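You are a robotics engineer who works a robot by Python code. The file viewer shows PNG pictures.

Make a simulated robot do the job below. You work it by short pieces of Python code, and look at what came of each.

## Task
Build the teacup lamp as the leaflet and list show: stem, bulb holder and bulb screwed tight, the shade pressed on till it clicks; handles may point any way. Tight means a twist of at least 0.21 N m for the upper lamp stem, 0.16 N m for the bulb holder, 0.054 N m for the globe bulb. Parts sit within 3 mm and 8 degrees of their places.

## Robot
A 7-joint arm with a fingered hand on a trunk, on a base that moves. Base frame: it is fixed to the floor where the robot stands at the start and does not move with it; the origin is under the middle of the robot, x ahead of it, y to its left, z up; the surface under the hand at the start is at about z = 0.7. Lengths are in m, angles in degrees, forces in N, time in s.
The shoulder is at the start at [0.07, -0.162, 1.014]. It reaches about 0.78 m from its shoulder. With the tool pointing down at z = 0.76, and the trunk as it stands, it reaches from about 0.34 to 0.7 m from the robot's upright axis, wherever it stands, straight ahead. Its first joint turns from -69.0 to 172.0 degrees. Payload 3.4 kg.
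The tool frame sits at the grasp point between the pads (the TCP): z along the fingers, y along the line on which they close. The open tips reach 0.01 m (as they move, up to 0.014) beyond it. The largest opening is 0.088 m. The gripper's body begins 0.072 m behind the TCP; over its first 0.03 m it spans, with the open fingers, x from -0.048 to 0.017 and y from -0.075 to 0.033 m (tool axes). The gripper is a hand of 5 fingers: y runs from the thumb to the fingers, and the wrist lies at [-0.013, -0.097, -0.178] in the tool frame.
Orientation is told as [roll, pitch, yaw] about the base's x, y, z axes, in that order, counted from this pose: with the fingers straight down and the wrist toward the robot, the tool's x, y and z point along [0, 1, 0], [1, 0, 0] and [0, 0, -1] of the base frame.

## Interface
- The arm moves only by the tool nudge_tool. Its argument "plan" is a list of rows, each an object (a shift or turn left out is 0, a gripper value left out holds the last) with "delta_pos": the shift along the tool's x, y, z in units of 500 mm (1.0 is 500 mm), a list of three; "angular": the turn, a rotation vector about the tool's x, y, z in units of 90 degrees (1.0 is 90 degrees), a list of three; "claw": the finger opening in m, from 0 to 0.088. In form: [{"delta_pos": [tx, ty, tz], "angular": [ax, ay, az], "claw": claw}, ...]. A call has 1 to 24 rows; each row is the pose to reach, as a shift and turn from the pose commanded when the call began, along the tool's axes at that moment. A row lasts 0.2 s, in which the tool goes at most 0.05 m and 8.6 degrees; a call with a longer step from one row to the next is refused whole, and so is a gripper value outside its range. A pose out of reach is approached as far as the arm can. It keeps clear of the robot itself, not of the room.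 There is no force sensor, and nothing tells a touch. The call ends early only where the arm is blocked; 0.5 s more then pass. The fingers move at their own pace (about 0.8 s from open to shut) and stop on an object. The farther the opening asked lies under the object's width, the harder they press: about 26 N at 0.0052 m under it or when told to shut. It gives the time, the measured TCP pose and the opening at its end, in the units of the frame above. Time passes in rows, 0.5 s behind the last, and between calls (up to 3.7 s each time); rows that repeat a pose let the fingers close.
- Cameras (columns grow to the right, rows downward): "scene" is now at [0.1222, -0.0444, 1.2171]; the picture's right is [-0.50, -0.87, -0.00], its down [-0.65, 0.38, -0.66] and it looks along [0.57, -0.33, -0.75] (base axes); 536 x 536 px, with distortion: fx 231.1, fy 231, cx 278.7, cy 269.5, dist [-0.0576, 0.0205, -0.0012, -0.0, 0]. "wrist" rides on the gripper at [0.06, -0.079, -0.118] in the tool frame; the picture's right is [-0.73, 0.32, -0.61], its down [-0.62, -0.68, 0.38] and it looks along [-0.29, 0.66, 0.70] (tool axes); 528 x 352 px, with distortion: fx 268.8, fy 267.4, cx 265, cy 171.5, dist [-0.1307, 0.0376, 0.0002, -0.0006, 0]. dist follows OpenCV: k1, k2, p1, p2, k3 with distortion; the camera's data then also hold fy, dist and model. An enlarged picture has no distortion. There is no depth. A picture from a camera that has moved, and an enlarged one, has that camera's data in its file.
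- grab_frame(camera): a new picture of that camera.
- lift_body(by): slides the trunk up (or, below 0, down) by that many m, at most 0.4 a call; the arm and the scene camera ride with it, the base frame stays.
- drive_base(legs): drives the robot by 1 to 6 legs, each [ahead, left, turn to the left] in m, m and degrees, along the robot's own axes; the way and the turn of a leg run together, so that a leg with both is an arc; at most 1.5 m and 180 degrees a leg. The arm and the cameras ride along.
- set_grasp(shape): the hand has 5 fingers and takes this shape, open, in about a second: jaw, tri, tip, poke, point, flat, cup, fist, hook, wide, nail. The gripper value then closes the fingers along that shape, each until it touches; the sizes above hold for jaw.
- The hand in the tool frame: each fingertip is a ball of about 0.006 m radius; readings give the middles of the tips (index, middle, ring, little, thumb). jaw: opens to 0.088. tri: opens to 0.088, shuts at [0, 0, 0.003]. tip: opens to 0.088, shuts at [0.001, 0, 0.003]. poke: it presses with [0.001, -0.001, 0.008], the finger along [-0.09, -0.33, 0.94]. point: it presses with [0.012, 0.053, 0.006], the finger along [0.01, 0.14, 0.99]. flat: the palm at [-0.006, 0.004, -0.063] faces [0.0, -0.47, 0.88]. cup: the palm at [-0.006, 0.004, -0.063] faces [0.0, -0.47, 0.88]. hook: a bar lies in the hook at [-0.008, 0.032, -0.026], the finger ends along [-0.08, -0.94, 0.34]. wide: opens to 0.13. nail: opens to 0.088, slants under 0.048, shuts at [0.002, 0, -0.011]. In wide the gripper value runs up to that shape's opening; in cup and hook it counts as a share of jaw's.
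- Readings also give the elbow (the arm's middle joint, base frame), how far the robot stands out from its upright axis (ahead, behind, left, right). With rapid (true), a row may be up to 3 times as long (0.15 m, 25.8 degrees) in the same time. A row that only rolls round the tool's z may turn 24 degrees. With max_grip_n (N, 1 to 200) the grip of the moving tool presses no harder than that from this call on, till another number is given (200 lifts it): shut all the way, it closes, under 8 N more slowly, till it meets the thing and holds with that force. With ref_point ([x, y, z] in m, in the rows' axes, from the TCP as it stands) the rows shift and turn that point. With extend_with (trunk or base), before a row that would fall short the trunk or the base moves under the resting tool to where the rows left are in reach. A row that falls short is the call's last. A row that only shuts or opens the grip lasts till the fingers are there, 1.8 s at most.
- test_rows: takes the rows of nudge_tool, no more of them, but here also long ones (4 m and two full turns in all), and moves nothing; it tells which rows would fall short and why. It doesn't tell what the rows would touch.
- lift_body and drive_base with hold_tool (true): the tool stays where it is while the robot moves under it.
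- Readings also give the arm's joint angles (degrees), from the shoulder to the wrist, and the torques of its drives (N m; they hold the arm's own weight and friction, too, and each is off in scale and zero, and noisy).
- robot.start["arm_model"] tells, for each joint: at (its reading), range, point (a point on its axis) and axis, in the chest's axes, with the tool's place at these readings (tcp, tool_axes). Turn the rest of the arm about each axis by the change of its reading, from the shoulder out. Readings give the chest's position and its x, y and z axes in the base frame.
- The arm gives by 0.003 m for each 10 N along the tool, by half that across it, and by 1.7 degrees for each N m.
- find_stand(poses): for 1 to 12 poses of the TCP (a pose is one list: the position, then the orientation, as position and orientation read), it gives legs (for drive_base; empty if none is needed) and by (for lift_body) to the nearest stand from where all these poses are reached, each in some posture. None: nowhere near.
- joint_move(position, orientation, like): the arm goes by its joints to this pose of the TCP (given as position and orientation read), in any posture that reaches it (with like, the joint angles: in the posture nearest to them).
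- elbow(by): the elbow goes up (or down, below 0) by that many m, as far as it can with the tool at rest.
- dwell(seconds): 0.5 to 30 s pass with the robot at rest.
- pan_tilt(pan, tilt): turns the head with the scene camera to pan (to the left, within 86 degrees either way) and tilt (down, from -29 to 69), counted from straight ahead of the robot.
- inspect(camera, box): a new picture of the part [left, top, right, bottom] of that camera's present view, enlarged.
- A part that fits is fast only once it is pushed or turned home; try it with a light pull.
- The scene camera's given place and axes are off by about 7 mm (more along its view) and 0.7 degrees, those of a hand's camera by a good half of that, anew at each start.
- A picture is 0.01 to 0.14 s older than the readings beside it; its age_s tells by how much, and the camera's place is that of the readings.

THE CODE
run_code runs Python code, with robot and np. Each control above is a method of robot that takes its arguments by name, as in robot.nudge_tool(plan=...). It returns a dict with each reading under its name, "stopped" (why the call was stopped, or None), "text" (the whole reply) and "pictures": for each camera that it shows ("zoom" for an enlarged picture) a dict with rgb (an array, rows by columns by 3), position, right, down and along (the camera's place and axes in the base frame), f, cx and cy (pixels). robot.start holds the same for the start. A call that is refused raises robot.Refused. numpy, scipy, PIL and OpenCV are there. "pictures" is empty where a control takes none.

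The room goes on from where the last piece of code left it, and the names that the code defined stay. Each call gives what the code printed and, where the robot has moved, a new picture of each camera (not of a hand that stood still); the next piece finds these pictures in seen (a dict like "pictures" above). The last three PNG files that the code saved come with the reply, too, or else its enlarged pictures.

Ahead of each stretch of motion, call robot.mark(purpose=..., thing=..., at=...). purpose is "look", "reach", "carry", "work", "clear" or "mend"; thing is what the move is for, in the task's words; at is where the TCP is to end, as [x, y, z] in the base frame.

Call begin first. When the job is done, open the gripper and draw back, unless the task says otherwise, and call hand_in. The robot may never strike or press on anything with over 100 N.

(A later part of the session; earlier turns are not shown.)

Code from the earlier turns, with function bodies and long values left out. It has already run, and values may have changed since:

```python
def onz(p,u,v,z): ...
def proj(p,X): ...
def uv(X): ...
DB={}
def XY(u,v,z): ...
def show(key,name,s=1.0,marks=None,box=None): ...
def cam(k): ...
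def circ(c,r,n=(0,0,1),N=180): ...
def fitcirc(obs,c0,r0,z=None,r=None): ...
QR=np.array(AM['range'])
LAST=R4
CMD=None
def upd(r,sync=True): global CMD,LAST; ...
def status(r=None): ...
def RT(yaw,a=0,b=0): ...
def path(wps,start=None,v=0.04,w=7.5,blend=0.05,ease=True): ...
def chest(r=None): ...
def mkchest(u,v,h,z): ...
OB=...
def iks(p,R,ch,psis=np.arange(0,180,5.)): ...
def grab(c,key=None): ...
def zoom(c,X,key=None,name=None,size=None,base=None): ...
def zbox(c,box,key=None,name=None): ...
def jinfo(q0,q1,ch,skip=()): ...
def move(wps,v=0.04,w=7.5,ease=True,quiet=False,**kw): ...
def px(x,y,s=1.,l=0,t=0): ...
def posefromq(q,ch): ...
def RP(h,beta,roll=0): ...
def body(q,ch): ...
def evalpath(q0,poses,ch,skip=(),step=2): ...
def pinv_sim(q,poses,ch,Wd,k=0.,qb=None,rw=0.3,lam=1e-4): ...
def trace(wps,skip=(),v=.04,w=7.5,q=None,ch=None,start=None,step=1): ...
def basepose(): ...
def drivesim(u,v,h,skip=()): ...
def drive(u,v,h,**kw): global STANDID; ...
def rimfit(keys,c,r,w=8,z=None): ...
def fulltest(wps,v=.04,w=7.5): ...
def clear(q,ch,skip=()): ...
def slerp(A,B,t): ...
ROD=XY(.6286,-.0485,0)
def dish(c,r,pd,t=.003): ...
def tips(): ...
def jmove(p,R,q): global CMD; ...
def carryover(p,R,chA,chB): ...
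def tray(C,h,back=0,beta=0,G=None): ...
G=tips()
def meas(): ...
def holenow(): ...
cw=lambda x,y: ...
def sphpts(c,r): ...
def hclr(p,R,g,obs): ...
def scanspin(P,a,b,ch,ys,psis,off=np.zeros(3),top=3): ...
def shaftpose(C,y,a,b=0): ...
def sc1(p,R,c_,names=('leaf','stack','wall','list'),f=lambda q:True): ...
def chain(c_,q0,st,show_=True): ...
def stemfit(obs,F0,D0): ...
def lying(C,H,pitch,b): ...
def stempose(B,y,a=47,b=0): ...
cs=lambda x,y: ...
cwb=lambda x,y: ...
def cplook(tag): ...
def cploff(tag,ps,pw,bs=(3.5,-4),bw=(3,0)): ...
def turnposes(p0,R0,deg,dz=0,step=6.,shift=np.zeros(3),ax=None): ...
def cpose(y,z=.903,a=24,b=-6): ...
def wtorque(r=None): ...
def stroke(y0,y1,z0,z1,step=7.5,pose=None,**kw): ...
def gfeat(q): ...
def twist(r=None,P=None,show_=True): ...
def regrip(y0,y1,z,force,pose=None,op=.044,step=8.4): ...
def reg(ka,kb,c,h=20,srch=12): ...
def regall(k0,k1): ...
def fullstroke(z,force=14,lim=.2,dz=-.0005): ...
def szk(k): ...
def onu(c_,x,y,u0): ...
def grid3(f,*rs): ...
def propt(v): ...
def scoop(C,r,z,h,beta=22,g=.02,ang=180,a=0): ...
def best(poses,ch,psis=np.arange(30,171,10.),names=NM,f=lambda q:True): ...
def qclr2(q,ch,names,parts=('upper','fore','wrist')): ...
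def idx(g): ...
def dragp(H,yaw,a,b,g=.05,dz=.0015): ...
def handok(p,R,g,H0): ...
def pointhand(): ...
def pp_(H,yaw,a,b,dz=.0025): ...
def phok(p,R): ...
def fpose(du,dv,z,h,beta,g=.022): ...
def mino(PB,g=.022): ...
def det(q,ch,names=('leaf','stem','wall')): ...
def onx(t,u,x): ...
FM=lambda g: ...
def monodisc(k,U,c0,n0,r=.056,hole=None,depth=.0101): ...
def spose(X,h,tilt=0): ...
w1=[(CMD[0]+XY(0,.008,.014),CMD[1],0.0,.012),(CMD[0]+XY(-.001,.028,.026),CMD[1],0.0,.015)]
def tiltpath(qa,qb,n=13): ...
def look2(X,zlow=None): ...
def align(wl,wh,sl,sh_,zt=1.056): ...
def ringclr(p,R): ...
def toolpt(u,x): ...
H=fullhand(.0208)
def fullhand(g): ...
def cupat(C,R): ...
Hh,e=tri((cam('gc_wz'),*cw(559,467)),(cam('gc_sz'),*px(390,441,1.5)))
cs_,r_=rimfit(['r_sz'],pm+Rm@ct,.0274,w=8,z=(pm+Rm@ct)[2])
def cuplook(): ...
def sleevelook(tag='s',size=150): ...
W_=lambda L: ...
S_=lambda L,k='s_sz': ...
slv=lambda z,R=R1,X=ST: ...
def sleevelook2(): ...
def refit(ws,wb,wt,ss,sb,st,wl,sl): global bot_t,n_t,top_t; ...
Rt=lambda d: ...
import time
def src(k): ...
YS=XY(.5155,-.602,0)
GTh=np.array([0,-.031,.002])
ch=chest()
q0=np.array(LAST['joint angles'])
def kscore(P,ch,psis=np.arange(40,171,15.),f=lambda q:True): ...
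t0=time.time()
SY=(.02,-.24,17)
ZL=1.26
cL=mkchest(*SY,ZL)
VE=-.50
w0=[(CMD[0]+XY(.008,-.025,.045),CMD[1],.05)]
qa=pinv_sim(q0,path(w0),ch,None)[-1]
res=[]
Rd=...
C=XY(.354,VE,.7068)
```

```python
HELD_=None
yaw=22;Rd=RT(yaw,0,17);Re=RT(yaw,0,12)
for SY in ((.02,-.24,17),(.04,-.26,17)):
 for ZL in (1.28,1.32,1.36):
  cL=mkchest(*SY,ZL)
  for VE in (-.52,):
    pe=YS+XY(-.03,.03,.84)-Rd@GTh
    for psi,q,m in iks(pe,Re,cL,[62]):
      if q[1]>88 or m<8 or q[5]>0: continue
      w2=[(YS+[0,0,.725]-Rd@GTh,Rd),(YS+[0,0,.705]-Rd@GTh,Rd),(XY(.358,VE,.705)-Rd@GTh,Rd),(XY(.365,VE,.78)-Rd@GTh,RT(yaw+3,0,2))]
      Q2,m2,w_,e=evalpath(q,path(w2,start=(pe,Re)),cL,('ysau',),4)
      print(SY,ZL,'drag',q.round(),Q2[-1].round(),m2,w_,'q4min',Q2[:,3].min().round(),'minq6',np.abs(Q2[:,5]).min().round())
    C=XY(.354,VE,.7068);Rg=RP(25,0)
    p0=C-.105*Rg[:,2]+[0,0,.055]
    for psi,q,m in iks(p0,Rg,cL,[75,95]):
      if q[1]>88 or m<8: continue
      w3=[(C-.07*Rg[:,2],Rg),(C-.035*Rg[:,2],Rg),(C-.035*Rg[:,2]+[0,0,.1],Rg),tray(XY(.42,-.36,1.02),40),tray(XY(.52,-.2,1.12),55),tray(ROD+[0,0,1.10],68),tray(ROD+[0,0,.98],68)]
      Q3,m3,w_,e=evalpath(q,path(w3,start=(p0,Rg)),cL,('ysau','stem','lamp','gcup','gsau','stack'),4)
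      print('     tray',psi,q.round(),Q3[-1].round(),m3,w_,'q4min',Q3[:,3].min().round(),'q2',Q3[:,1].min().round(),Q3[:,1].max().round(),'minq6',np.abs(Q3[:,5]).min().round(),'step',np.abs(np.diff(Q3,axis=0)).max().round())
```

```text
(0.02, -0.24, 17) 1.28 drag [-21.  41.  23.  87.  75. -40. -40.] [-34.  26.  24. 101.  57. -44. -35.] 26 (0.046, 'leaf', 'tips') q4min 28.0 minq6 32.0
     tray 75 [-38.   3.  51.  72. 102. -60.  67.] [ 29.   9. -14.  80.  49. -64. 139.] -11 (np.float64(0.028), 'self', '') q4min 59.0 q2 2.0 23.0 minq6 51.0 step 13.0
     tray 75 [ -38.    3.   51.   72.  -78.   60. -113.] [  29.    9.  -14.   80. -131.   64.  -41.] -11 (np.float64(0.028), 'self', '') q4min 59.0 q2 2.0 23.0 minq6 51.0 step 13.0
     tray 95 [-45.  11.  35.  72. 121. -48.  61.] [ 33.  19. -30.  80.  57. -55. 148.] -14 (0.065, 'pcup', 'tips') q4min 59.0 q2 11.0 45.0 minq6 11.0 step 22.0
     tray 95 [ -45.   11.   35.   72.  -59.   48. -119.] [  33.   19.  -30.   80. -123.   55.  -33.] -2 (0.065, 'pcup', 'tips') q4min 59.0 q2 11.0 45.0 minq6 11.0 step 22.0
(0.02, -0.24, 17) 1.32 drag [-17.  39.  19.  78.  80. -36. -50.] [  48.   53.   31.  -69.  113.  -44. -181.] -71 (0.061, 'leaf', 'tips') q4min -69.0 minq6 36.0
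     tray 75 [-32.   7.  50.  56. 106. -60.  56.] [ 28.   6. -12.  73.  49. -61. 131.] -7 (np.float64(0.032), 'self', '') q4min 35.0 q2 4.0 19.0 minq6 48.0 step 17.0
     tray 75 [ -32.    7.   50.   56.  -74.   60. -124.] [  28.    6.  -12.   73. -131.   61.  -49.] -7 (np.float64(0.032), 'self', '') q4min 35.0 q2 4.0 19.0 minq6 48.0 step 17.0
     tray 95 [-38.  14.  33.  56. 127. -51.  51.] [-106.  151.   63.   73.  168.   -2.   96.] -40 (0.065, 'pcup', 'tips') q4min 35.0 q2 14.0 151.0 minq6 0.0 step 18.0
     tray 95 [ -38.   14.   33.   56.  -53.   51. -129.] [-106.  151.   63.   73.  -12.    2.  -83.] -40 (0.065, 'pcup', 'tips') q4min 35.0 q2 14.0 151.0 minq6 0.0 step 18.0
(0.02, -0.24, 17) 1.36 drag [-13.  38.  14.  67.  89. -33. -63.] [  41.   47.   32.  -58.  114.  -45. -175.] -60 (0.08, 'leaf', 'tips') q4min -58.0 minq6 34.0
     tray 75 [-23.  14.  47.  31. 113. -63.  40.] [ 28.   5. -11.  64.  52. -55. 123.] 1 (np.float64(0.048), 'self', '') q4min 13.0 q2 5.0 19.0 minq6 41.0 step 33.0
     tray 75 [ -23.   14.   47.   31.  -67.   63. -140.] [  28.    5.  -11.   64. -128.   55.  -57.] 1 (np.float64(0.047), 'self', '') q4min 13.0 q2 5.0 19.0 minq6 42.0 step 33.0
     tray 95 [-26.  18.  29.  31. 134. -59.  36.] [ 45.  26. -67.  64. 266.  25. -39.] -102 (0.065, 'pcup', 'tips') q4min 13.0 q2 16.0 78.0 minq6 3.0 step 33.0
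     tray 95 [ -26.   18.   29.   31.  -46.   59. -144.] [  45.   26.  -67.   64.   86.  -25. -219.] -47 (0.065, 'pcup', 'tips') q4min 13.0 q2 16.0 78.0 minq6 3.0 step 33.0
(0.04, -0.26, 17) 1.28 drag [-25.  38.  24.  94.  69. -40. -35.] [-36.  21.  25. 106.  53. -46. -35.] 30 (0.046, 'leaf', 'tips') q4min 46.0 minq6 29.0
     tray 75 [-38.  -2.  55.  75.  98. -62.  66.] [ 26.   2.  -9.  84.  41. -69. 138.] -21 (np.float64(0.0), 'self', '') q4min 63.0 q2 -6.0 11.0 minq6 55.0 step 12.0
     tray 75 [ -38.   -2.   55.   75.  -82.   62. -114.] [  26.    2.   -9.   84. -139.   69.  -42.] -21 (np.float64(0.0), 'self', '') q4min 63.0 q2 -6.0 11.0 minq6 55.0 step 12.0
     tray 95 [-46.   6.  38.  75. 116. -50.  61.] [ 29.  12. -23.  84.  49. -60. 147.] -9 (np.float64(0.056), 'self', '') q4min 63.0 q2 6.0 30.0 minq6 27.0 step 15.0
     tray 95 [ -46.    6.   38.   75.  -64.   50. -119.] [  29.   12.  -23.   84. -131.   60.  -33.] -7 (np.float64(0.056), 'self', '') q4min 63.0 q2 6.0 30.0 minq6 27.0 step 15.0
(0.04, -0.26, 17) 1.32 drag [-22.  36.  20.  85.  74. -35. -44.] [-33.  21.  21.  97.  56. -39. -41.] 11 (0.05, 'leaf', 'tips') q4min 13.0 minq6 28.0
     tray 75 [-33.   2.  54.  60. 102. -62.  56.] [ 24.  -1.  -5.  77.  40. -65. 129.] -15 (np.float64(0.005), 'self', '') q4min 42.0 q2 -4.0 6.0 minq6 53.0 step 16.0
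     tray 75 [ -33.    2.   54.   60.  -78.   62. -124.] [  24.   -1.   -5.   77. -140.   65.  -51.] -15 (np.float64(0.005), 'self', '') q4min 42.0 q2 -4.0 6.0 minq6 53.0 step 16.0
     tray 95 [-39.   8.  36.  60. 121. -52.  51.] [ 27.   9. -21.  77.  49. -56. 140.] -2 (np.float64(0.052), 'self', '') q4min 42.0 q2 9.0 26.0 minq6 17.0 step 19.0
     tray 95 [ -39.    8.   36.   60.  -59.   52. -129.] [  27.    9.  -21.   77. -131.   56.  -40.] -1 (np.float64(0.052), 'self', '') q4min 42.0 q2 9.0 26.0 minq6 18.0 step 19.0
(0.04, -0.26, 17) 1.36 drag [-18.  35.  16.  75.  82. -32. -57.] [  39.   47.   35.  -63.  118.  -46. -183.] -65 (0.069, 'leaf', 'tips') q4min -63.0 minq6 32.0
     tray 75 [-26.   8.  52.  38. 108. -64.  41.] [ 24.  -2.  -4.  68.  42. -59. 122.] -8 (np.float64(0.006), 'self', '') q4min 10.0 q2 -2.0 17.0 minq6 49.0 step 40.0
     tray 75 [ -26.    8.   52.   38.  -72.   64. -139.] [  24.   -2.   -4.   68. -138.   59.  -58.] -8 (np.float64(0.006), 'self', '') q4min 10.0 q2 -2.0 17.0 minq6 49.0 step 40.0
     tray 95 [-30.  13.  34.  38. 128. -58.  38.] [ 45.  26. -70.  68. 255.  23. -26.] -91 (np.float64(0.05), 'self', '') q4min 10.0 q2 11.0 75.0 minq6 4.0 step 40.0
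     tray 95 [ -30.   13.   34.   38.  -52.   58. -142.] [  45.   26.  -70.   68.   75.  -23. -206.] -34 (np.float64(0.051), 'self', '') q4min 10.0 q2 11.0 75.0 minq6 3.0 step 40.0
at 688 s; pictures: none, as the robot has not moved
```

```python
for SY in ((.02,-.24,17),(.02,-.2,20),(-.02,-.26,22)):
  ZL=1.25;cL=mkchest(*SY,ZL);cH=mkchest(*SY,1.45);VE=-.51
  pe=YS+XY(-.03,.03,.84)-Rd@GTh
  for psi,q,m in iks(pe,Re,cL,[65]):
      if q[1]>88 or m<8 or q[5]>0: continue
      w2=[(YS+[0,0,.725]-Rd@GTh,Rd),(YS+[0,0,.705]-Rd@GTh,Rd),(XY(.358,VE,.705)-Rd@GTh,Rd),(XY(.365,VE,.78)-Rd@GTh,RT(yaw+3,0,2))]
      Q2,m2,w_,e=evalpath(q,path(w2,start=(pe,Re)),cL,('ysau',),4)
      print(SY,ZL,'drag',q.round(),Q2[-1].round(),m2,w_,'q4min',Q2[:,3].min().round(),'minq6',np.abs(Q2[:,5]).min().round())
  C=XY(.354,VE,.7068);Rg=RP(27,0);p0=C-.105*Rg[:,2]+[0,0,.055]
  for psi,q,m in iks(p0,Rg,cL,[80,95,110]):
      if q[1]>88 or m<8 or q[5]>0: continue
      p1=C-.035*Rg[:,2]+[0,0,.07]
      Q3,m3,w_,e=evalpath(q,path([(C-.07*Rg[:,2],Rg),(C-.035*Rg[:,2],Rg),(p1,Rg)],start=(p0,Rg)),cL,('ysau',),4)
      w4=[tray(XY(.40,-.40,1.07),36),tray(XY(.52,-.2,1.125),53),tray(ROD+[0,0,1.11],66),tray(ROD+[0,0,.98],66)]
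      Q4,m4,w4_,e=evalpath(Q3[-1],path(w4,start=(p1+[0,0,.2],Rg)),cH,('ysau','stem','lamp','gcup','gsau','stack','pcup'),4)
      print('     tray',psi,q.round(),m3,w_,Q3[:,1].min().round(),'|',Q4[-1].round(),m4,w4_,'q4min',Q4[:,3].min().round(),'q2',Q4[:,1].min().round(),Q4[:,1].max().round(),'minq6',np.abs(Q4[:,5]).min().round(),'step',np.abs(np.diff(Q4,axis=0)).max().round())
```

```text
(0.02, -0.24, 17) 1.25 drag [-25.  44.  25.  92.  74. -41. -33.] [-36.  27.  26. 109.  54. -48. -29.] 30 (0.046, 'leaf', 'tips') q4min 48.0 minq6 28.0
     tray 80 [-44.   4.  48.  82. 103. -57.  73.] 24 (np.float64(0.038), 'self', '') 4.0 | [ 34.  -2.   0.  31.  60. -42.  92.] 10 (np.float64(0.02), 'self', '') q4min 31.0 q2 -2.0 7.0 minq6 42.0 step 13.0
     tray 95 [-50.  10.  37.  82. 117. -47.  68.] 18 (np.float64(0.08), 'self', '') 10.0 | [ 35.   2. -12.  31.  71. -39.  95.] 12 (0.068, 'list', 'palm2') q4min 31.0 q2 2.0 25.0 minq6 24.0 step 17.0
     tray 110 [-54.  18.  26.  82. 134. -39.  59.] 13 (np.float64(0.116), 'self', '') 18.0 | [  60.    7. -144.   31.  246.  -27.   42.] -91 (0.068, 'list', 'palm2') q4min 31.0 q2 7.0 69.0 minq6 3.0 step 19.0
(0.02, -0.2, 20) 1.25 drag [-28.  44.  34.  84.  84. -44. -46.] [-41.  30.  32. 103.  65. -44. -36.] 25 (0.047, 'leaf', 'tips') q4min 28.0 minq6 36.0
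     tray 80 [-43.   8.  53.  72. 108. -62.  68.] 20 (np.float64(0.059), 'self', '') 8.0 | [ 27.   6.  -3.  44.  65. -46.  98.] 15 (np.float64(0.065), 'self', '') q4min 44.0 q2 6.0 17.0 minq6 46.0 step 11.0
     tray 95 [-49.  13.  41.  72. 123. -53.  63.] 17 (np.float64(0.093), 'self', '') 14.0 | [ 28.  12. -18.  44.  77. -40. 101.] 7 (0.068, 'list', 'palm2') q4min 44.0 q2 12.0 35.0 minq6 18.0 step 17.0
     tray 110 [-54.  20.  30.  72. 140. -46.  55.] 12 (np.float64(0.125), 'self', '') 20.0 | [  59.   21. -127.   43.  236.  -23.   34.] -74 (0.068, 'list', 'palm2') q4min 43.0 q2 21.0 75.0 minq6 0.0 step 21.0
(-0.02, -0.26, 22) 1.25 drag [-23.  45.  25.  88.  73. -39. -31.] [-33.  27.  27. 107.  51. -49. -25.] 32 (0.046, 'leaf', 'tips') q4min 40.0 minq6 26.0
     tray 80 [-44.   3.  46.  84. 103. -51.  76.] 24 (np.float64(0.039), 'self', '') 3.0 | [ 46.   2.   4.   9.  70. -37.  80.] 7 (np.float64(0.04), 'self', '') q4min 9.0 q2 2.0 11.0 minq6 37.0 step 23.0
     tray 95 [-50.  10.  35.  84. 118. -41.  71.] 18 (np.float64(0.08), 'self', '') 10.0 | [ 46.   3.  -7.   9.  80. -36.  80.] 7 (0.061, 'list', 'palm2') q4min 9.0 q2 3.0 31.0 minq6 12.0 step 23.0
     tray 110 [-54.  18.  24.  84. 137. -32.  60.] 14 (np.float64(0.115), 'self', '') 18.0 | [  54.    4. -157.    9.  244.  -33.   64.] -92 (0.062, 'list', 'palm2') q4min 9.0 q2 4.0 69.0 minq6 1.0 step 32.0
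at 688 s; pictures: none, as the robot has not moved
```

```python
SY=(.03,-.2,20);ZL=1.25;cL=mkchest(*SY,ZL);VE=-.51
pe=YS+XY(-.03,.03,.85)-Rd@GTh;pj,Rj=carryover(pe,Re,cL,ch)
qj=[q for psi,q,m in iks(pj,Rj,ch,[66]) if q[1]<88 and q[5]<0][0];print(uv(pj),qj.round(),jinfo(q0,qj,ch))
for s in np.linspace(0,1,11):
    q=q0+(qj-q0)*s;p,R=posefromq(q,ch);print(uv(p).round(3),sorted((float(x[0]),k,x[1]) for k,x in clear(q,ch).items())[:3],round(body(q,ch),3))
a=uv(basepose()[0])
for s in np.linspace(0,1,8):
    c_=mkchest(a[0]+(SY[0]-a[0])*s,a[1]+(SY[1]-a[1])*s,29.7+(SY[2]-29.7)*s,1.4515);print(uv(posefromq(qj,c_)[0]).round(3),sorted((float(x[0]),k,x[1]) for k,x in clear(qj,c_).items())[:2])
print(sorted((float(x[0]),k,x[1]) for k,x in clear(qj,cL).items())[:3])
```

```text
[ 0.7755 -0.3009  1.0612] [-31.  43.  36.  88.  83. -45. -44.] (np.float64(0.075), np.float64(1.044), np.float64(0.397), (0.042, 'stem', 'tips'))
[ 0.682 -0.061  1.044] [(0.042, 'stem', 'tips'), (0.078, 'gcup', 'tips'), (0.078, 'stack', 'tips')] 0.282
[ 0.688 -0.034  1.045] [(0.047, 'stem', 'tips'), (0.081, 'gcup', 'tips'), (0.081, 'stack', 'tips')] 0.275
[ 0.696 -0.014  1.048] [(0.051, 'stem', 'tips'), (0.083, 'gcup', 'tips'), (0.083, 'stack', 'tips')] 0.267
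[ 0.706 -0.003  1.051] [(0.062, 'stem', 'tips'), (0.089, 'gcup', 'tips'), (0.089, 'stack', 'tips')] 0.257
[ 0.721 -0.003  1.053] [(0.074, 'stem', 'tips'), (0.096, 'gcup', 'tips'), (0.096, 'stack', 'tips')] 0.247
[ 0.737 -0.016  1.054] [(0.087, 'stem', 'tips'), (0.103, 'gcup', 'tips'), (0.103, 'stack', 'tips')] 0.236
[ 0.755 -0.044  1.053] [(0.104, 'stem', 'tips'), (0.113, 'gcup', 'tips'), (0.113, 'stack', 'tips')] 0.225
[ 0.771 -0.087  1.051] [(0.111, 'leaf', 'tips'), (0.129, 'stem', 'tips'), (0.131, 'gcup', 'tips')] 0.215
[ 0.781 -0.145  1.05 ] [(0.077, 'leaf', 'tips'), (0.156, 'wall', 'palm2'), (0.16, 'stem', 'cam')] 0.206
[ 0.784 -0.218  1.052] [(0.073, 'leaf', 'tips'), (0.162, 'wall', 'palm2'), (0.199, 'stem', 'cam')] 0.2
[ 0.776 -0.301  1.062] [(0.084, 'leaf', 'tips'), (0.171, 'wall', 'tips'), (0.25, 'stem', 'cam')] 0.196
[ 0.775 -0.298  1.063] [(0.085, 'leaf', 'tips'), (0.173, 'wall', 'tips')]
[ 0.738 -0.336  1.063] [(0.096, 'leaf', 'tips'), (0.209, 'wall', 'tips')]
[ 0.701 -0.374  1.063] [(0.1, 'leaf', 'tips'), (0.245, 'wall', 'tips')]
[ 0.664 -0.412  1.063] [(0.115, 'leaf', 'tips'), (0.282, 'wall', 'tips')]
[ 0.627 -0.45   1.063] [(0.139, 'leaf', 'tips'), (0.312, 'list', 'cam')]
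[ 0.589 -0.487  1.063] [(0.167, 'leaf', 'tips'), (0.328, 'list', 'tips')]
[ 0.551 -0.525  1.063] [(0.199, 'leaf', 'tips'), (0.333, 'ysau', 'tips')]
[ 0.513 -0.562  1.063] [(0.232, 'leaf', 'tips'), (0.333, 'ysau', 'tips')]
[(0.13, 'leaf', 'tips'), (0.132, 'ysau', 'tips'), (0.339, 'list', 'cam')]
at 688 s; pictures: none, as the robot has not moved
```

```python
mn=[]
for s in np.linspace(0,1,15):
    p,R=posefromq(q0+(qj-q0)*s,ch);o=hclr(p,R,.05,{k:OB[k] for k in ('stem','gcup','leaf')});mn.append(round(min(o.values()),3))
print(mn);assert min(mn)>.02
robot.mark(purpose='reach',thing='yellow saucer',at=[float(x) for x in YS+[0,0,.705]-Rd@GTh])
jmove(pj,Rj,qj)
c,l=drivesim(*SY);assert c>.04 and l>.03
drive(*SY)
upd(robot.lift_body(by=ZL-LAST['chest position'][2]));status()
d=YS+[0,0,.71]-(np.array(LAST['chest position'])+[0,0,.2]);print(np.degrees(np.arctan2(d[1],d[0]))-LAST['robot x, y, heading'][2],np.degrees(np.arctan2(-d[2],np.hypot(d[0],d[1]))))
grab('scene','y_s');grab('wrist','y_w')
show('y_s','a.png',2,marks=proj(cam('y_s'),circ(YS+[0,0,.7136],.056,N=12)));show('y_w','b.png',2,marks=proj(cam('y_w'),circ(YS+[0,0,.7136],.056,N=24)))
```

```text
[0.042, 0.049, 0.049, 0.054, 0.062, 0.07, 0.079, 0.088, 0.1, 0.114, 0.106, 0.08, 0.071, 0.075, 0.084]
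t 692.3 stop None pos [ 0.6342 -0.5392  1.061 ] uv [ 0.7768 -0.2993  1.061 ] ori [0.3, -12.2, 12.2] grip 0.0496 tri
  q [-30.9, 42.8, 36.6, 88.9, 82.4, -44.7, -43.2] tq [-0.24, 10.52, 4.23, 3.32, 0.45, 0.31, 0.04] elbow uv [ 0.4101 -0.3712  1.2571] base [0.217, -0.1004, 10.4] chest z 1.4508
  meas-cmd mm [ 1.7  1.1 -0.2] deg [ 0.2  -0.17 -0.  ]
drive clearance (0.085, 'leaf', 'tips') legs 0.145
t 694.8 stop None pos [ 0.2965 -0.6995  1.0606] uv [ 0.511  -0.5622  1.0606] ori [0.3, -12.3, 2.7] grip 0.0496 tri
  q [-30.9, 42.8, 36.6, 88.9, 82.4, -44.8, -43.3] tq [0.26, 9.61, 3.86, 3.25, 0.27, 0.46, 0.05] elbow uv [ 0.139  -0.5683  1.2536] base [-0.0393, -0.1982, 0.7] chest z 1.4505
  meas-cmd mm [0. 0. 0.] deg [0. 0. 0.]
  base uv [ 0.0287 -0.1995  0.    ] 20.0
t 697.6 stop None pos [ 0.297  -0.6988  0.8608] uv [ 0.5113 -0.5614  0.8608] ori [0.3, -12.2, 2.7] grip 0.0496 tri
  q [-31.2, 43.0, 36.7, 89.0, 82.5, -44.7, -43.1] tq [-0.02, 10.34, 3.87, 2.98, 0.31, 0.53, 0.05] elbow uv [ 0.1401 -0.568   1.0534] base [-0.0394, -0.1982, 0.7] chest z 1.2486
  meas-cmd mm [0. 0. 0.] deg [0. 0. 0.]
-59.268954010253225 49.54280754470501
at 698 s; pictures: scene, wrist, a.png, b.png
```

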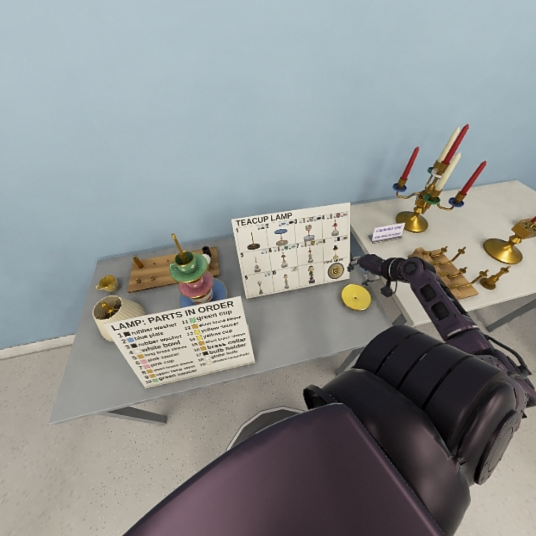

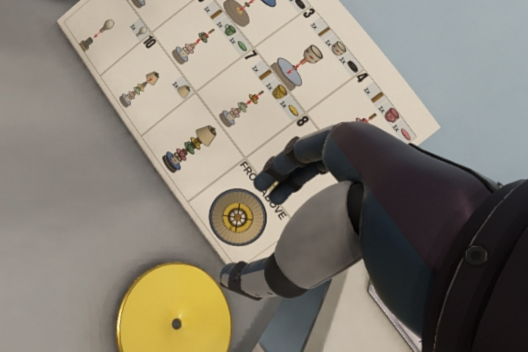

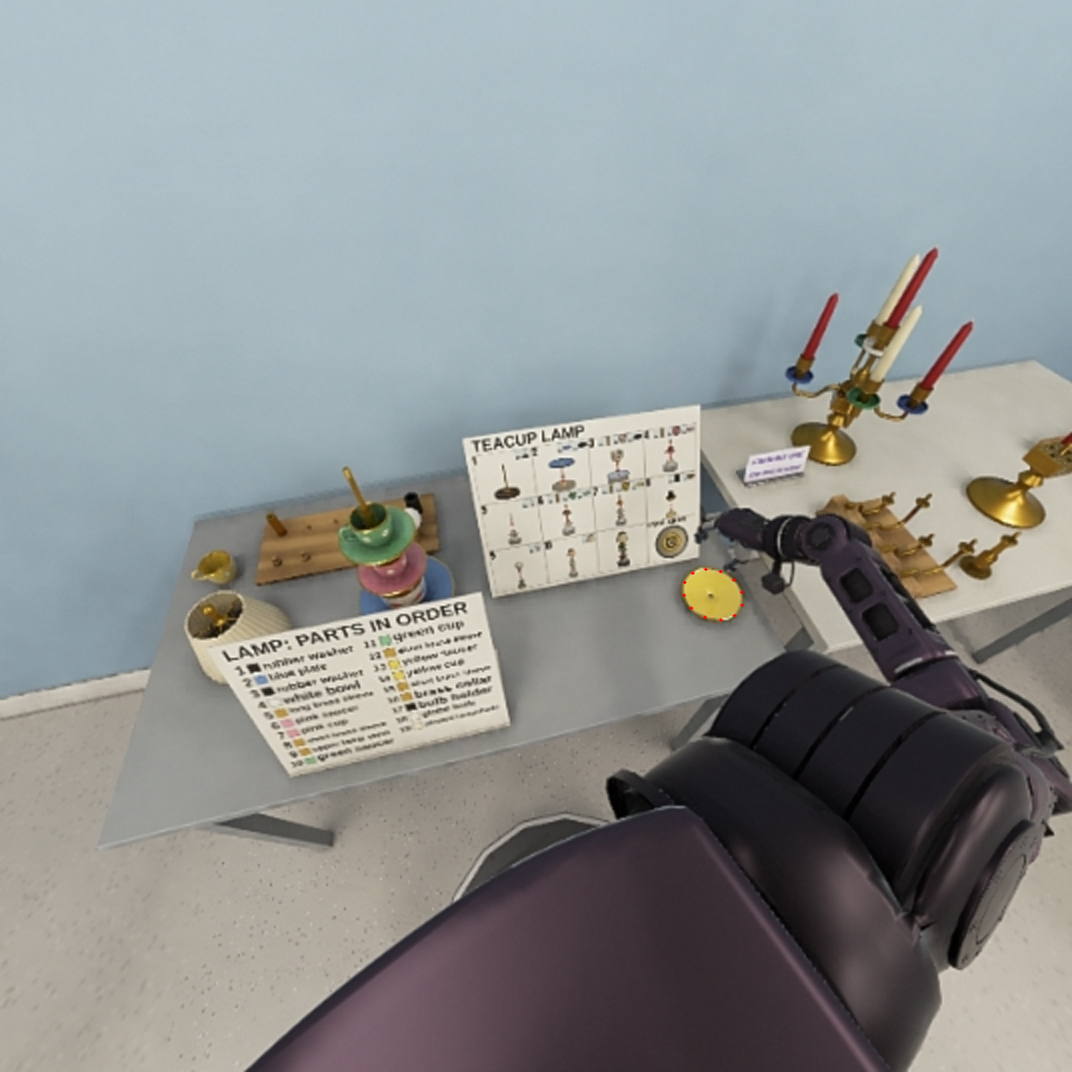

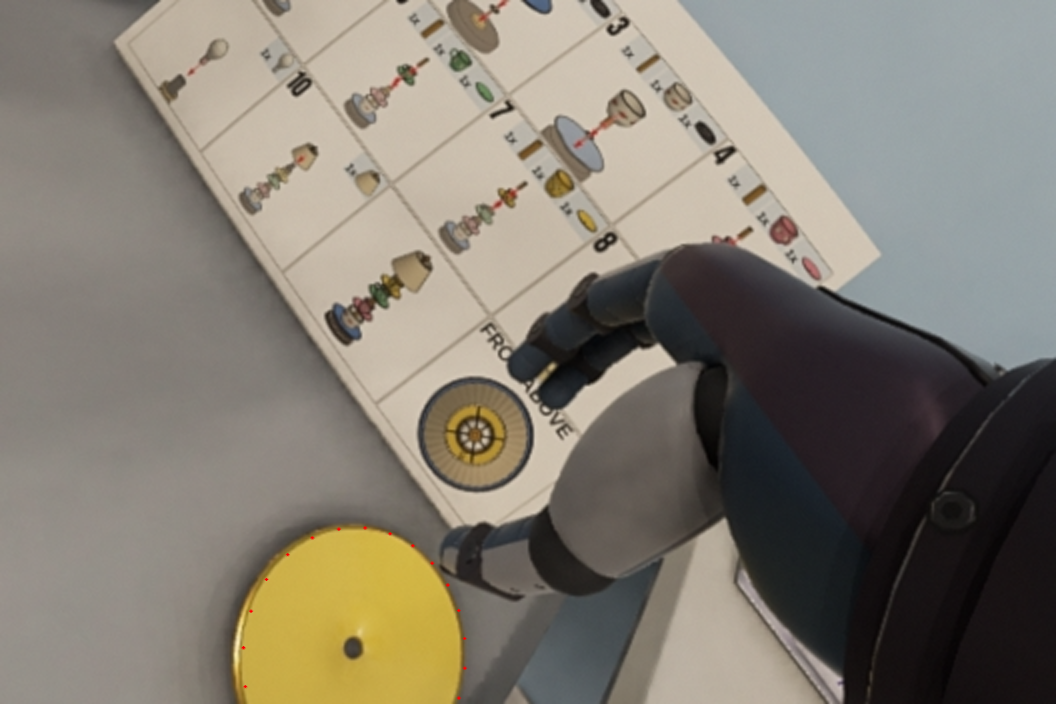

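```python
c_,r_=rimfit(['y_w'],YS+[0,0,.7136],.056,w=8,z=.7136)
Hh=onz(cam('y_w'),*cw(353,648),.7035);print(uv(Hh))
H=np.r_[Hh[:2],.7035]
w1=[(H+[0,0,.05]-Rd@GTh,Rd,.05,.035),(H+[0,0,.016]-Rd@GTh,Rd,.05,.015)]
trace(w1,skip=('ysau',),step=2)
move(w1)
grab('wrist','d_w');G=tips();print([uv(f).round(4) for f in G[[0,1,4]]])
c_,r_=rimfit(['d_w'],np.r_[H[:2],.7136],.056,w=8,z=.7136)
show('d_w','a.png',2,marks=np.vstack([proj(cam('d_w'),circ(c_,r_,N=36)),proj(cam('d_w'),H),proj(cam('d_w'),G[4])]))
```

```text
Traceback (most recent call last):
  File "code469", line 1, in <module>
    c_,r_=rimfit(['y_w'],YS+[0,0,.7136],.056,w=8,z=.7136)
          ~~~~~~^^^^^^^^^^^^^^^^^^^^^^^^^^^^^^^^^^^^^^^^^
  File "code81", line 24, in rimfit
    c,r,e=fitcirc({k:U for k,U in o.items() if len(U)},c,r,z=z)
          ~~~~~~~^^^^^^^^^^^^^^^^^^^^^^^^^^^^^^^^^^^^^^^^^^^^^^
  File "code17", line 18, in fitcirc
    s=least_squares(f,np.r_[c0,r0],x_scale=.001)
  File "code17", line 17, in <lambda>
    f=lambda x: np.concatenate([cres(q,U,*un(x)) for q,U in qs])
                ~~~~~~~~~~~~~~^^^^^^^^^^^^^^^^^^^^^^^^^^^^^^^^^^
ValueError: need at least one array to concatenate
at 698 s; pictures: none, as the robot has not moved
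```

```python
Hh=onz(cam('y_w'),*cw(353,648),.7015);Hs=onz(cam('y_s'),*px(711,595,2),.7035);print(uv(Hh),uv(Hs))
H=np.r_[Hh[:2],.7035];assert np.linalg.norm(H[:2]-YS[:2])<.008
w1=[(H+[0,0,.05]-Rd@GTh,Rd,.05,.035),(H+[0,0,.016]-Rd@GTh,Rd,.05,.015)]
trace(w1,skip=('ysau',),step=2)
move(w1)
grab('wrist','d_w');G=tips();print([uv(f).round(4) for f in G[[0,1,4]]])
show('d_w','a.png',2,marks=np.vstack([proj(cam('d_w'),circ(H+[0,0,.0101],.056,N=36)),proj(cam('d_w'),H),proj(cam('d_w'),G[4])]))
```

```text
[ 0.5144 -0.6013  0.7015] [ 0.5175 -0.6025  0.7035]
[ 0.52  -0.57   0.833] [-25.  42.  34.  80.  87. -44. -54.] [(0.109, 'leaf', 'tips'), (0.345, 'list', 'cam')]
[ 0.537 -0.586  0.778] [-12.  39.  32.  57.  95. -46. -77.] [(0.068, 'leaf', 'tips'), (0.357, 'list', 'cam')]
[ 0.541 -0.59   0.744] [ -2.  38.  32.  40.  99. -49. -93.] [(0.047, 'leaf', 'tips'), (0.352, 'list', 'upper')]
[ 0.541 -0.59   0.73 ] [  3.  38.  32.  31. 100. -51. -99.] [(0.041, 'leaf', 'tips'), (0.341, 'list', 'upper')]
t 700.0 stop None pos [ 0.3157 -0.7368  0.7292] uv [ 0.5415 -0.591   0.7292] ori [0.0, -17.2, 2.4] grip 0.0496 tri
  q [2.0, 37.9, 33.0, 32.3, 99.4, -50.5, -99.4] tq [3.41, 11.92, 1.73, 2.65, 0.63, -0.23, -0.04] elbow uv [ 0.2456 -0.5055  1.0162] base [-0.0394, -0.1982, 0.7] chest z 1.2491
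  meas-cmd mm [-0.1 -0.6 -1.3] deg [ 0.01 -0.2  -0.3 ]
[array([ 0.5667, -0.5736,  0.7356]), array([ 0.5726, -0.587 ,  0.7352]), array([ 0.5147, -0.6013,  0.7178])]
at 700 s; pictures: scene, wrist, a.png
```

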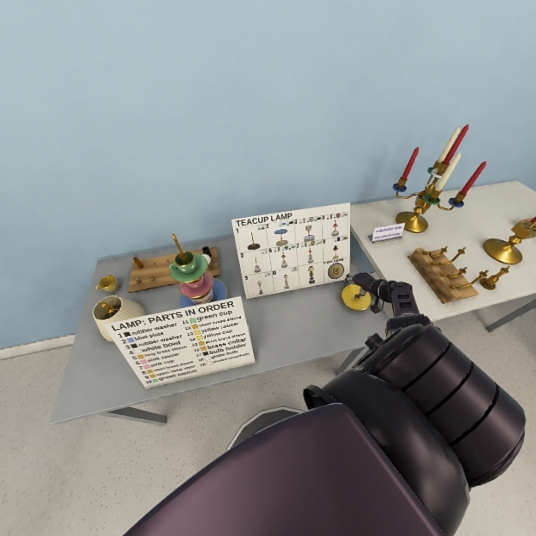

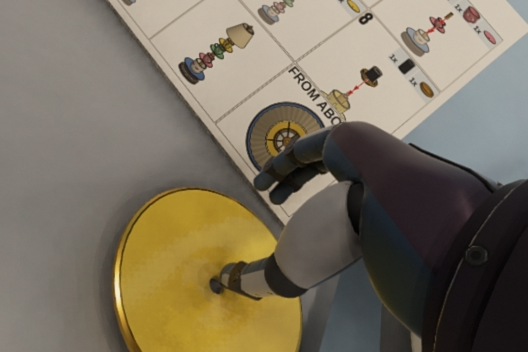

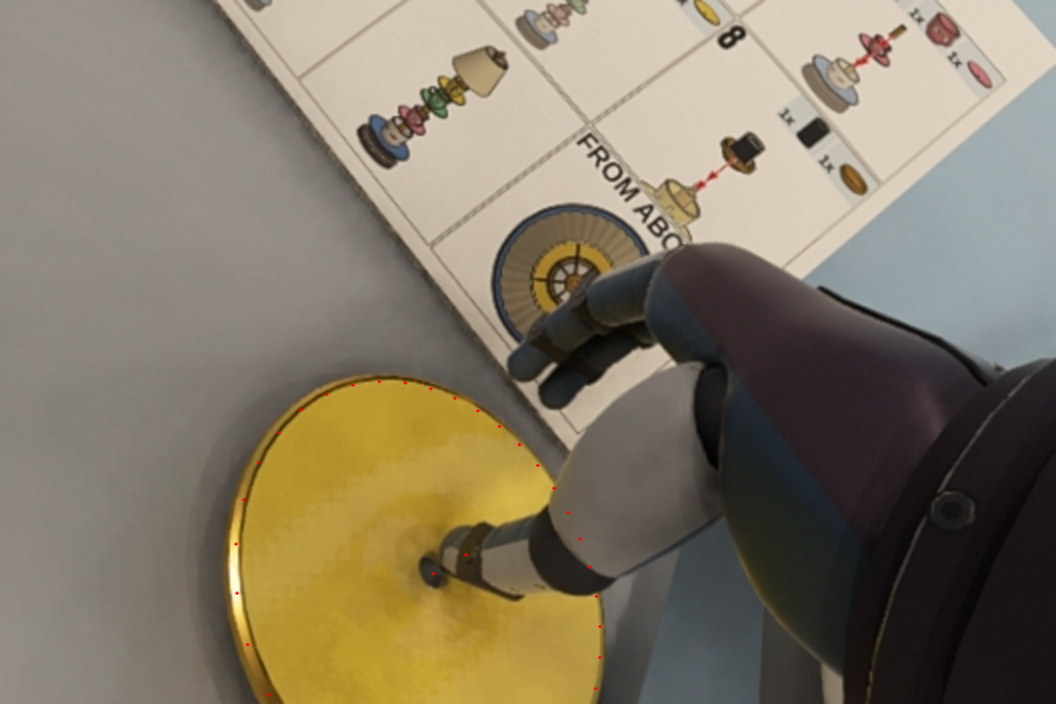

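```python
zbox('wrist',[320,40,452,128],'lf8');show('lf8','b.png',1.5)
Rd2=RT(20,0,15)
w2=[(H+[0,0,.0018]-Rd@GTh,Rd,None,.008),(XY(.360,VE,.7048)-Rd2@GTh,Rd2,None,.016)]
print(fulltest(w2))
robot.mark(purpose='work',thing='yellow saucer',at=[float(x) for x in w2[-1][0]])
move(w2[:1],quiet=True);print(uv(tips()[4]))
move(w2[1:])
grab('wrist','d_w');grab('scene','d_s');G=tips();print([uv(f).round(4) for f in G[[0,1,4]]])
show('d_w','a.png',2,marks=np.vstack([proj(cam('d_w'),circ(np.r_[G[4][:2],.7136],.056,N=36)),proj(cam('d_w'),np.array([XY(.341,v,.6995) for v in np.arange(-.46,-.3,.02)]))]))
```

```text
every row is in reach
[ 0.5157 -0.6018  0.7103]
t 704.7 stop None pos [ 0.201  -0.6049  0.7183] uv [ 0.3896 -0.5045  0.7183] ori [-0.3, -14.7, 0.6] grip 0.0492 tri
  q [-34.2, 17.2, 33.4, 84.1, 91.7, -34.2, -77.6] tq [-5.26, 2.58, 0.29, 0.65, -0.24, -0.63, 0.04] elbow uv [ 0.0524 -0.4784  0.9959] base [-0.0393, -0.1982, 0.7] chest z 1.2488
  meas-cmd mm [ 0.4 -4.9  3.5] deg [-0.29  0.3  -0.18]
[array([ 0.4157, -0.4877,  0.7234]), array([ 0.421 , -0.5013,  0.723 ]), array([ 0.3636, -0.5155,  0.7075])]
at 705 s; pictures: scene, wrist, b.png, a.png
```

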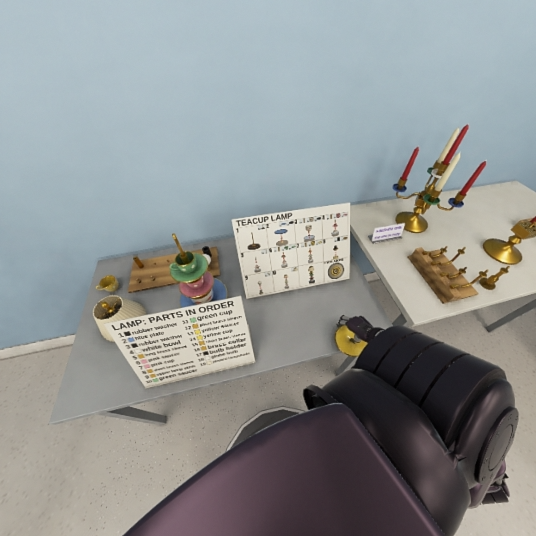

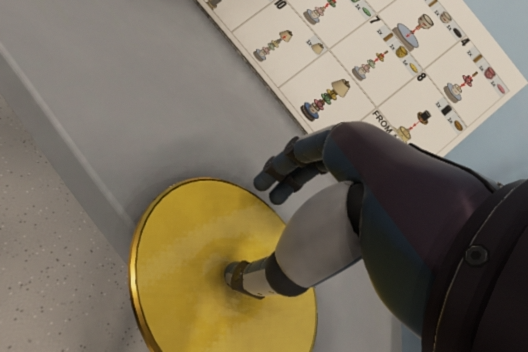

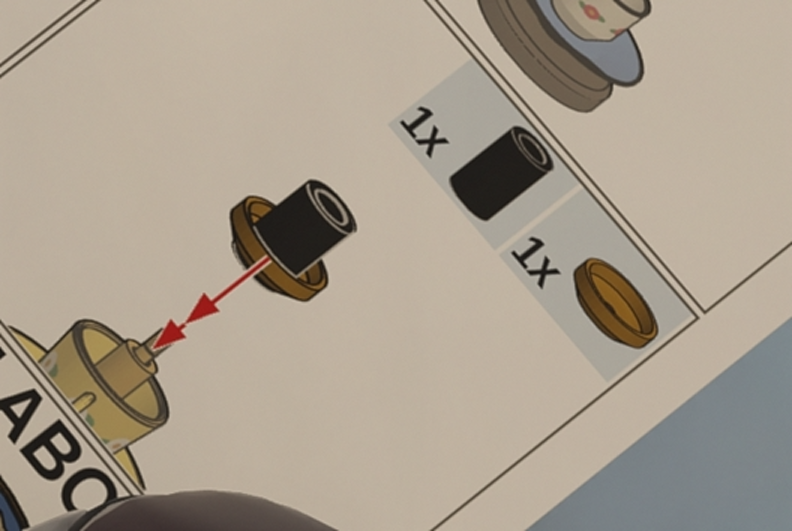

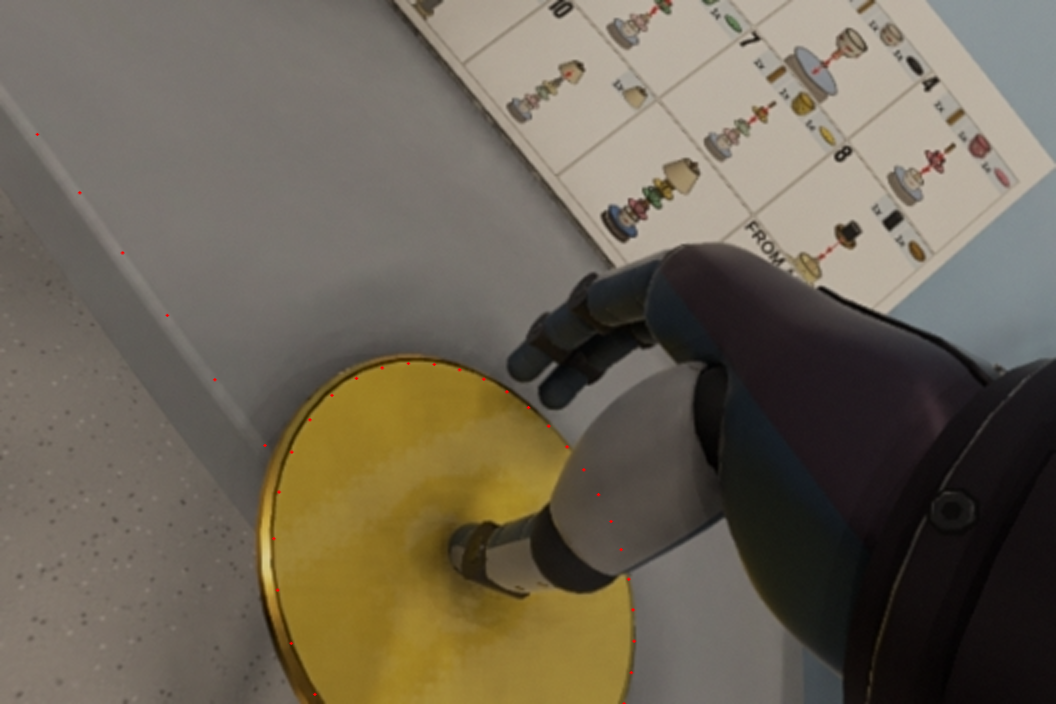

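```python
U=np.array([cw(*p) for p in ((410,357),(350,372),(300,425),(272,500),(268,560),(280,630),(305,690),(470,368),(530,405),(632,600),(635,650))])
c_,r_,e=fitcirc({'d_w':U},np.r_[G[4][:2],.7136],.056,z=.7136);print(uv(c_),r_,e)
for p in ((10,105),(100,235),(180,345),(240,425)): print(uv(onz(cam('d_w'),*cw(*p),.6985)).round(4))
try: c_,r_=rimfit(['d_w'],c_,.056,w=6,z=.7136)
except Exception as ex: print(ex)
```

```text
[ 0.364  -0.5149  0.7136] 0.05707673682657549 0.00025677066281846767
[ 0.3405 -0.3491  0.6985]
[ 0.3395 -0.3931  0.6985]
[ 0.3397 -0.4282  0.6985]
[ 0.3397 -0.4527  0.6985]
{'d_w': 1} [ 0.363  -0.5137  0.7136] 0.0545 0.0
at 705 s; pictures: none, as the robot has not moved
```

```python
p0=CMD[0]+XY(-.0075,0,0)
move([(p0,Rd2,None,.006)],quiet=True);G=tips();print(uv(G[4]))
assert uv(G[4])[0]>.349
robot.mark(purpose='reach',thing='yellow saucer',at=[float(x) for x in XY(.323,-.53,.707)])
pm=meas()[0];p1=np.r_[pm[:2],p0[2]]
move([(p1+XY(.001,0,.025),Rd2,None,.012),(p1+XY(.006,0,.075),RT(24,0,0),None,.03)])
grab('wrist','d_w');grab('scene','e_s');PE=np.r_[G[4][:2],.7136];zoom('scene',PE,'e_sz',base=DB['e_s'],size=70)
show('d_w','a.png',2,marks=proj(cam('d_w'),circ(PE,.057,N=36)));show('e_sz','b.png',1.5,marks=proj(cam('e_sz'),circ(PE,.057,N=24)))
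```

```text
[ 0.3527 -0.5124  0.7075]
t 708.7 stop None pos [ 0.2001 -0.6045  0.7897] uv [ 0.3887 -0.5044  0.7897] ori [0.0, 0.1, 4.4] grip 0.0498 tri
  q [-42.8, 28.9, 32.5, 105.5, 61.6, -45.6, -32.4] tq [-1.92, 6.89, 3.03, 2.82, 0.19, 0.34, 0.02] elbow uv [ 0.0523 -0.5382  1.0407] base [-0.0394, -0.1982, 0.7] chest z 1.2495
  meas-cmd mm [ 1.  -1.7 -0.1] deg [-0.01  0.1  -0.3 ]
at 709 s; pictures: scene, wrist, a.png, b.png
```

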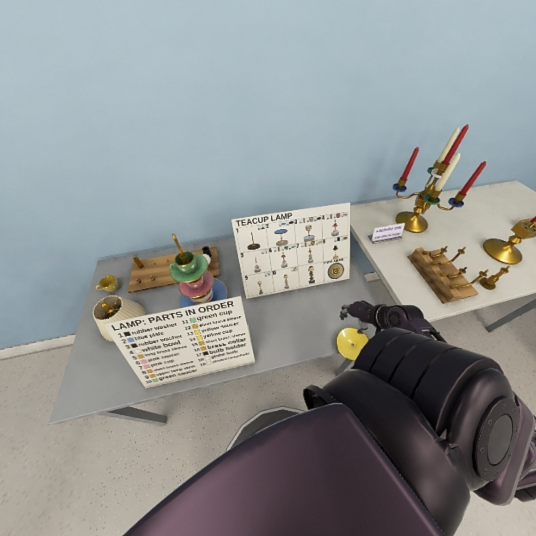

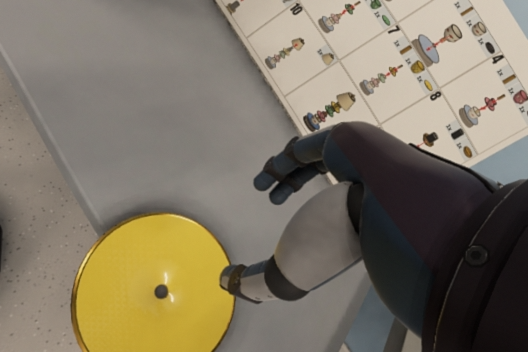

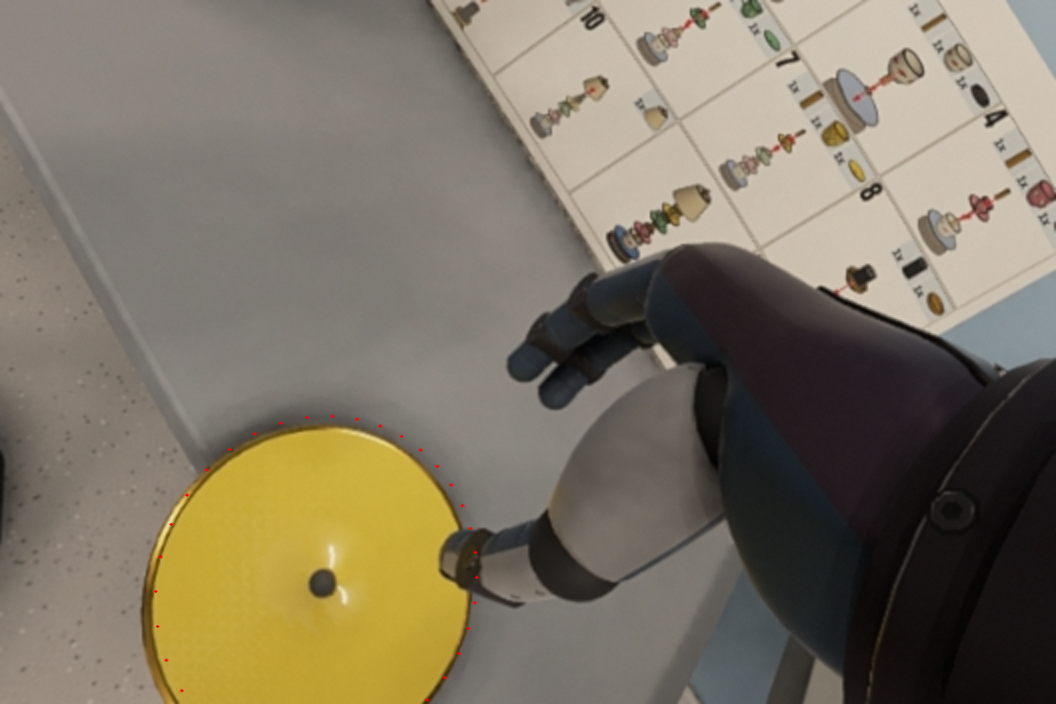

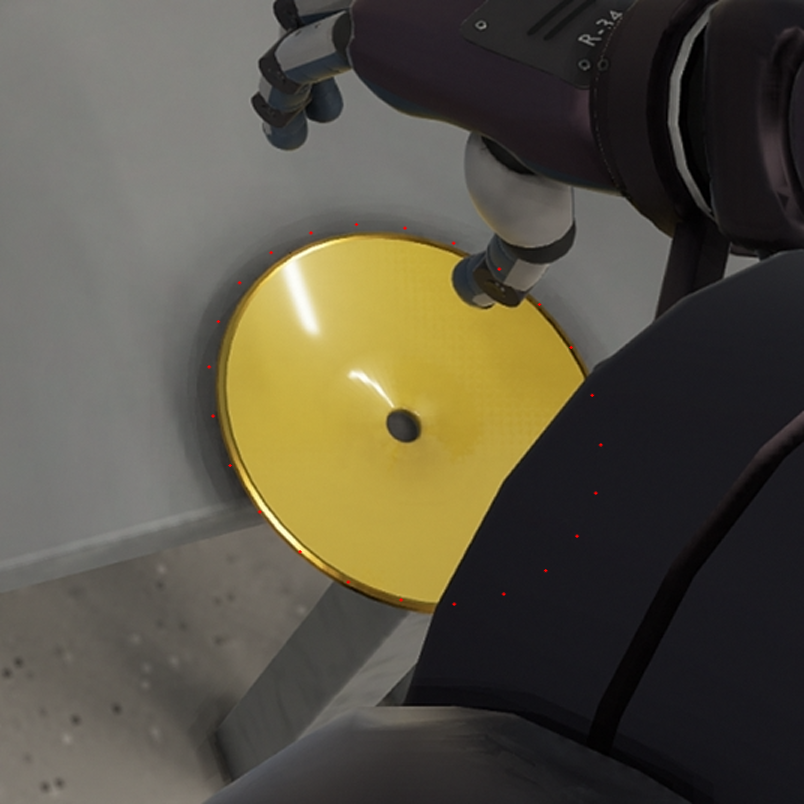

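```python
a_=onz(cam('d_w'),*cw(322,583),.7035);b_=onz(cam('e_sz'),*px(403,425,1.5),.7035);print(uv(a_),uv(b_))
PE2=np.r_[(a_[:2]+b_[:2])/2,.7136]
ch=chest();q1=np.array(LAST['joint angles']);PLX=dish(np.r_[PE2[:2],.7035],.056,.012)
OB['ysau']=PLX
HG=26;Rg=RP(HG,0);ppre=np.r_[PE2[:2],.7085]-Rg@np.array([0,0,.034])-.042*Rg[:,2]
TE=np.array([XY(u,v,z) for v in np.arange(-.68,-.3,.005) for u,z in ((.34,.699),(.34,.69),(.34,.675),(.36,.699),(.38,.699))])
for bk,dz in ((.035,.055),(.03,.04),(.045,.04)):
  pj=ppre-bk*Rg[:,2]+[0,0,dz]
  for ps_,q,m in iks(pj,Rg,ch,[86.]):
    if q[1]<90 and q[5]<0:
        cl=[hclr(*posefromq(q1+(q-q1)*s,ch),.05,{'s':PLX,'t':TE}) for s in np.linspace(0,1,11)]
        print(bk,dz,ps_,q.round(),jinfo(q1,q,ch),[round(min(c['s'],c['t']),3) for c in cl],round(body(q,ch),3))
```

```text
[ 0.348  -0.5139  0.7035] [ 0.3498 -0.514   0.7035]
0.035 0.055 86.0 [-46.   7.  51.  72. 113. -60.  66.] (np.float64(0.027), np.float64(0.764), np.float64(0.165), (0.014, 'ysau', 'tips')) [0.066, 0.053, 0.046, 0.042, 0.036, 0.027, 0.015, 0.009, 0.016, 0.029, 0.048] 0.073
0.03 0.04 86.0 [-44.   9.  49.  68. 114. -60.  63.] (np.float64(0.025), np.float64(0.749), np.float64(0.162), (0.002, 'ysau', 'tips')) [0.066, 0.052, 0.044, 0.038, 0.03, 0.02, 0.007, -0.001, 0.006, 0.018, 0.039] 0.073
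0.045 0.04 86.0 [-44.   8.  51.  65. 114. -63.  61.] (np.float64(0.024), np.float64(0.749), np.float64(0.175), (0.003, 'ysau', 'tips')) [0.066, 0.051, 0.043, 0.036, 0.027, 0.016, 0.004, 0.003, 0.013, 0.031, 0.054] 0.073
at 709 s; pictures: none, as the robot has not moved
```

```python
pj=ppre-.04*Rg[:,2]+[0,0,.07];q=[s for s in iks(pj,Rg,ch,[86.]) if s[1][1]<90 and s[1][5]<0][0][1]
cl=[hclr(*posefromq(q1+(q-q1)*s,ch),.05,{'s':PLX,'t':TE}) for s in np.linspace(0,1,15)];cl=[round(min(c['s'],c['t']),3) for c in cl];print(q.round(),cl);assert min(cl)>.015
w=[(ppre-.016*Rg[:,2]+[0,0,.012],Rg,.034,.03),(ppre+.006*Rg[:,2],Rg,.034,.012)]
ps_=path(w,start=(pj,Rg));print([round(min(hclr(p,R,.04,{'s':PLX,'t':TE})[k] for k in 'st'),3) for p,R,_ in ps_]);Q=pinv_sim(q,ps_,ch,None);print(Q[-1].round(),body(Q[-1],ch))
jmove(pj,Rg,q)
move(w)
grab('wrist','e_w');grab('scene','e_s');zoom('scene',PE2,'e_sz',base=DB['e_s'],size=70)
G=tips();print([uv(f).round(4) for f in G])
show('e_w','a.png',2,marks=np.vstack([proj(cam('e_w'),circ(PE2,.056,N=36)),proj(cam('e_w'),PE2-[0,0,.0101])]));show('e_sz','b.png',1.5,marks=proj(cam('e_sz'),circ(PE2,.056,N=24)))
```

```text
[-48.   6.  52.  76. 112. -61.  68.] [0.066, 0.057, 0.052, 0.049, 0.046, 0.044, 0.039, 0.033, 0.026, 0.02, 0.02, 0.024, 0.034, 0.045, 0.059]
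[0.055, 0.042, 0.03, 0.028, 0.024, 0.018, 0.015]
[-35.  10.  49.  58. 110. -59.  59.] 0.06190729243090182
t 711.0 stop None pos [ 0.0443 -0.6144  0.7773] uv [ 0.2449 -0.5652  0.7773] ori [139.3, 89.8, -34.0] grip 0.0498 tri
  q [-48.9, 6.4, 51.5, 76.0, 113.1, -60.3, 67.8] tq [-7.51, 4.42, 3.07, 2.49, 0.64, -0.31, -0.02] elbow uv [-0.0361 -0.4572  1.0347] base [-0.0394, -0.1982, 0.7] chest z 1.2486
  meas-cmd mm [ 0.1 -0.5 -1.2] deg [-0.11 -0.17 -0.  ]
t 712.7 stop None pos [ 0.0899 -0.6081  0.7071] uv [ 0.2858 -0.5442  0.7071] ori [158.0, 89.8, -15.3] grip 0.0342 tri
  q [-35.3, 10.1, 48.4, 57.7, 111.0, -59.0, 58.6] tq [-5.31, 4.55, 1.56, 2.43, 0.44, -0.25, 0.03] elbow uv [ 0.0248 -0.4516  0.9933] base [-0.0394, -0.1982, 0.7] chest z 1.2486
  meas-cmd mm [-0.   0.4 -1.4] deg [-0.05 -0.19  0.  ]
[array([ 0.292 , -0.5488,  0.6833]), array([ 0.2854, -0.5354,  0.6839]), array([ 0.2349, -0.5453,  0.7134]), array([ 0.2267, -0.5388,  0.714 ]), array([ 0.2876, -0.5432,  0.7318])]
at 713 s; pictures: scene, wrist, a.png, b.png
```

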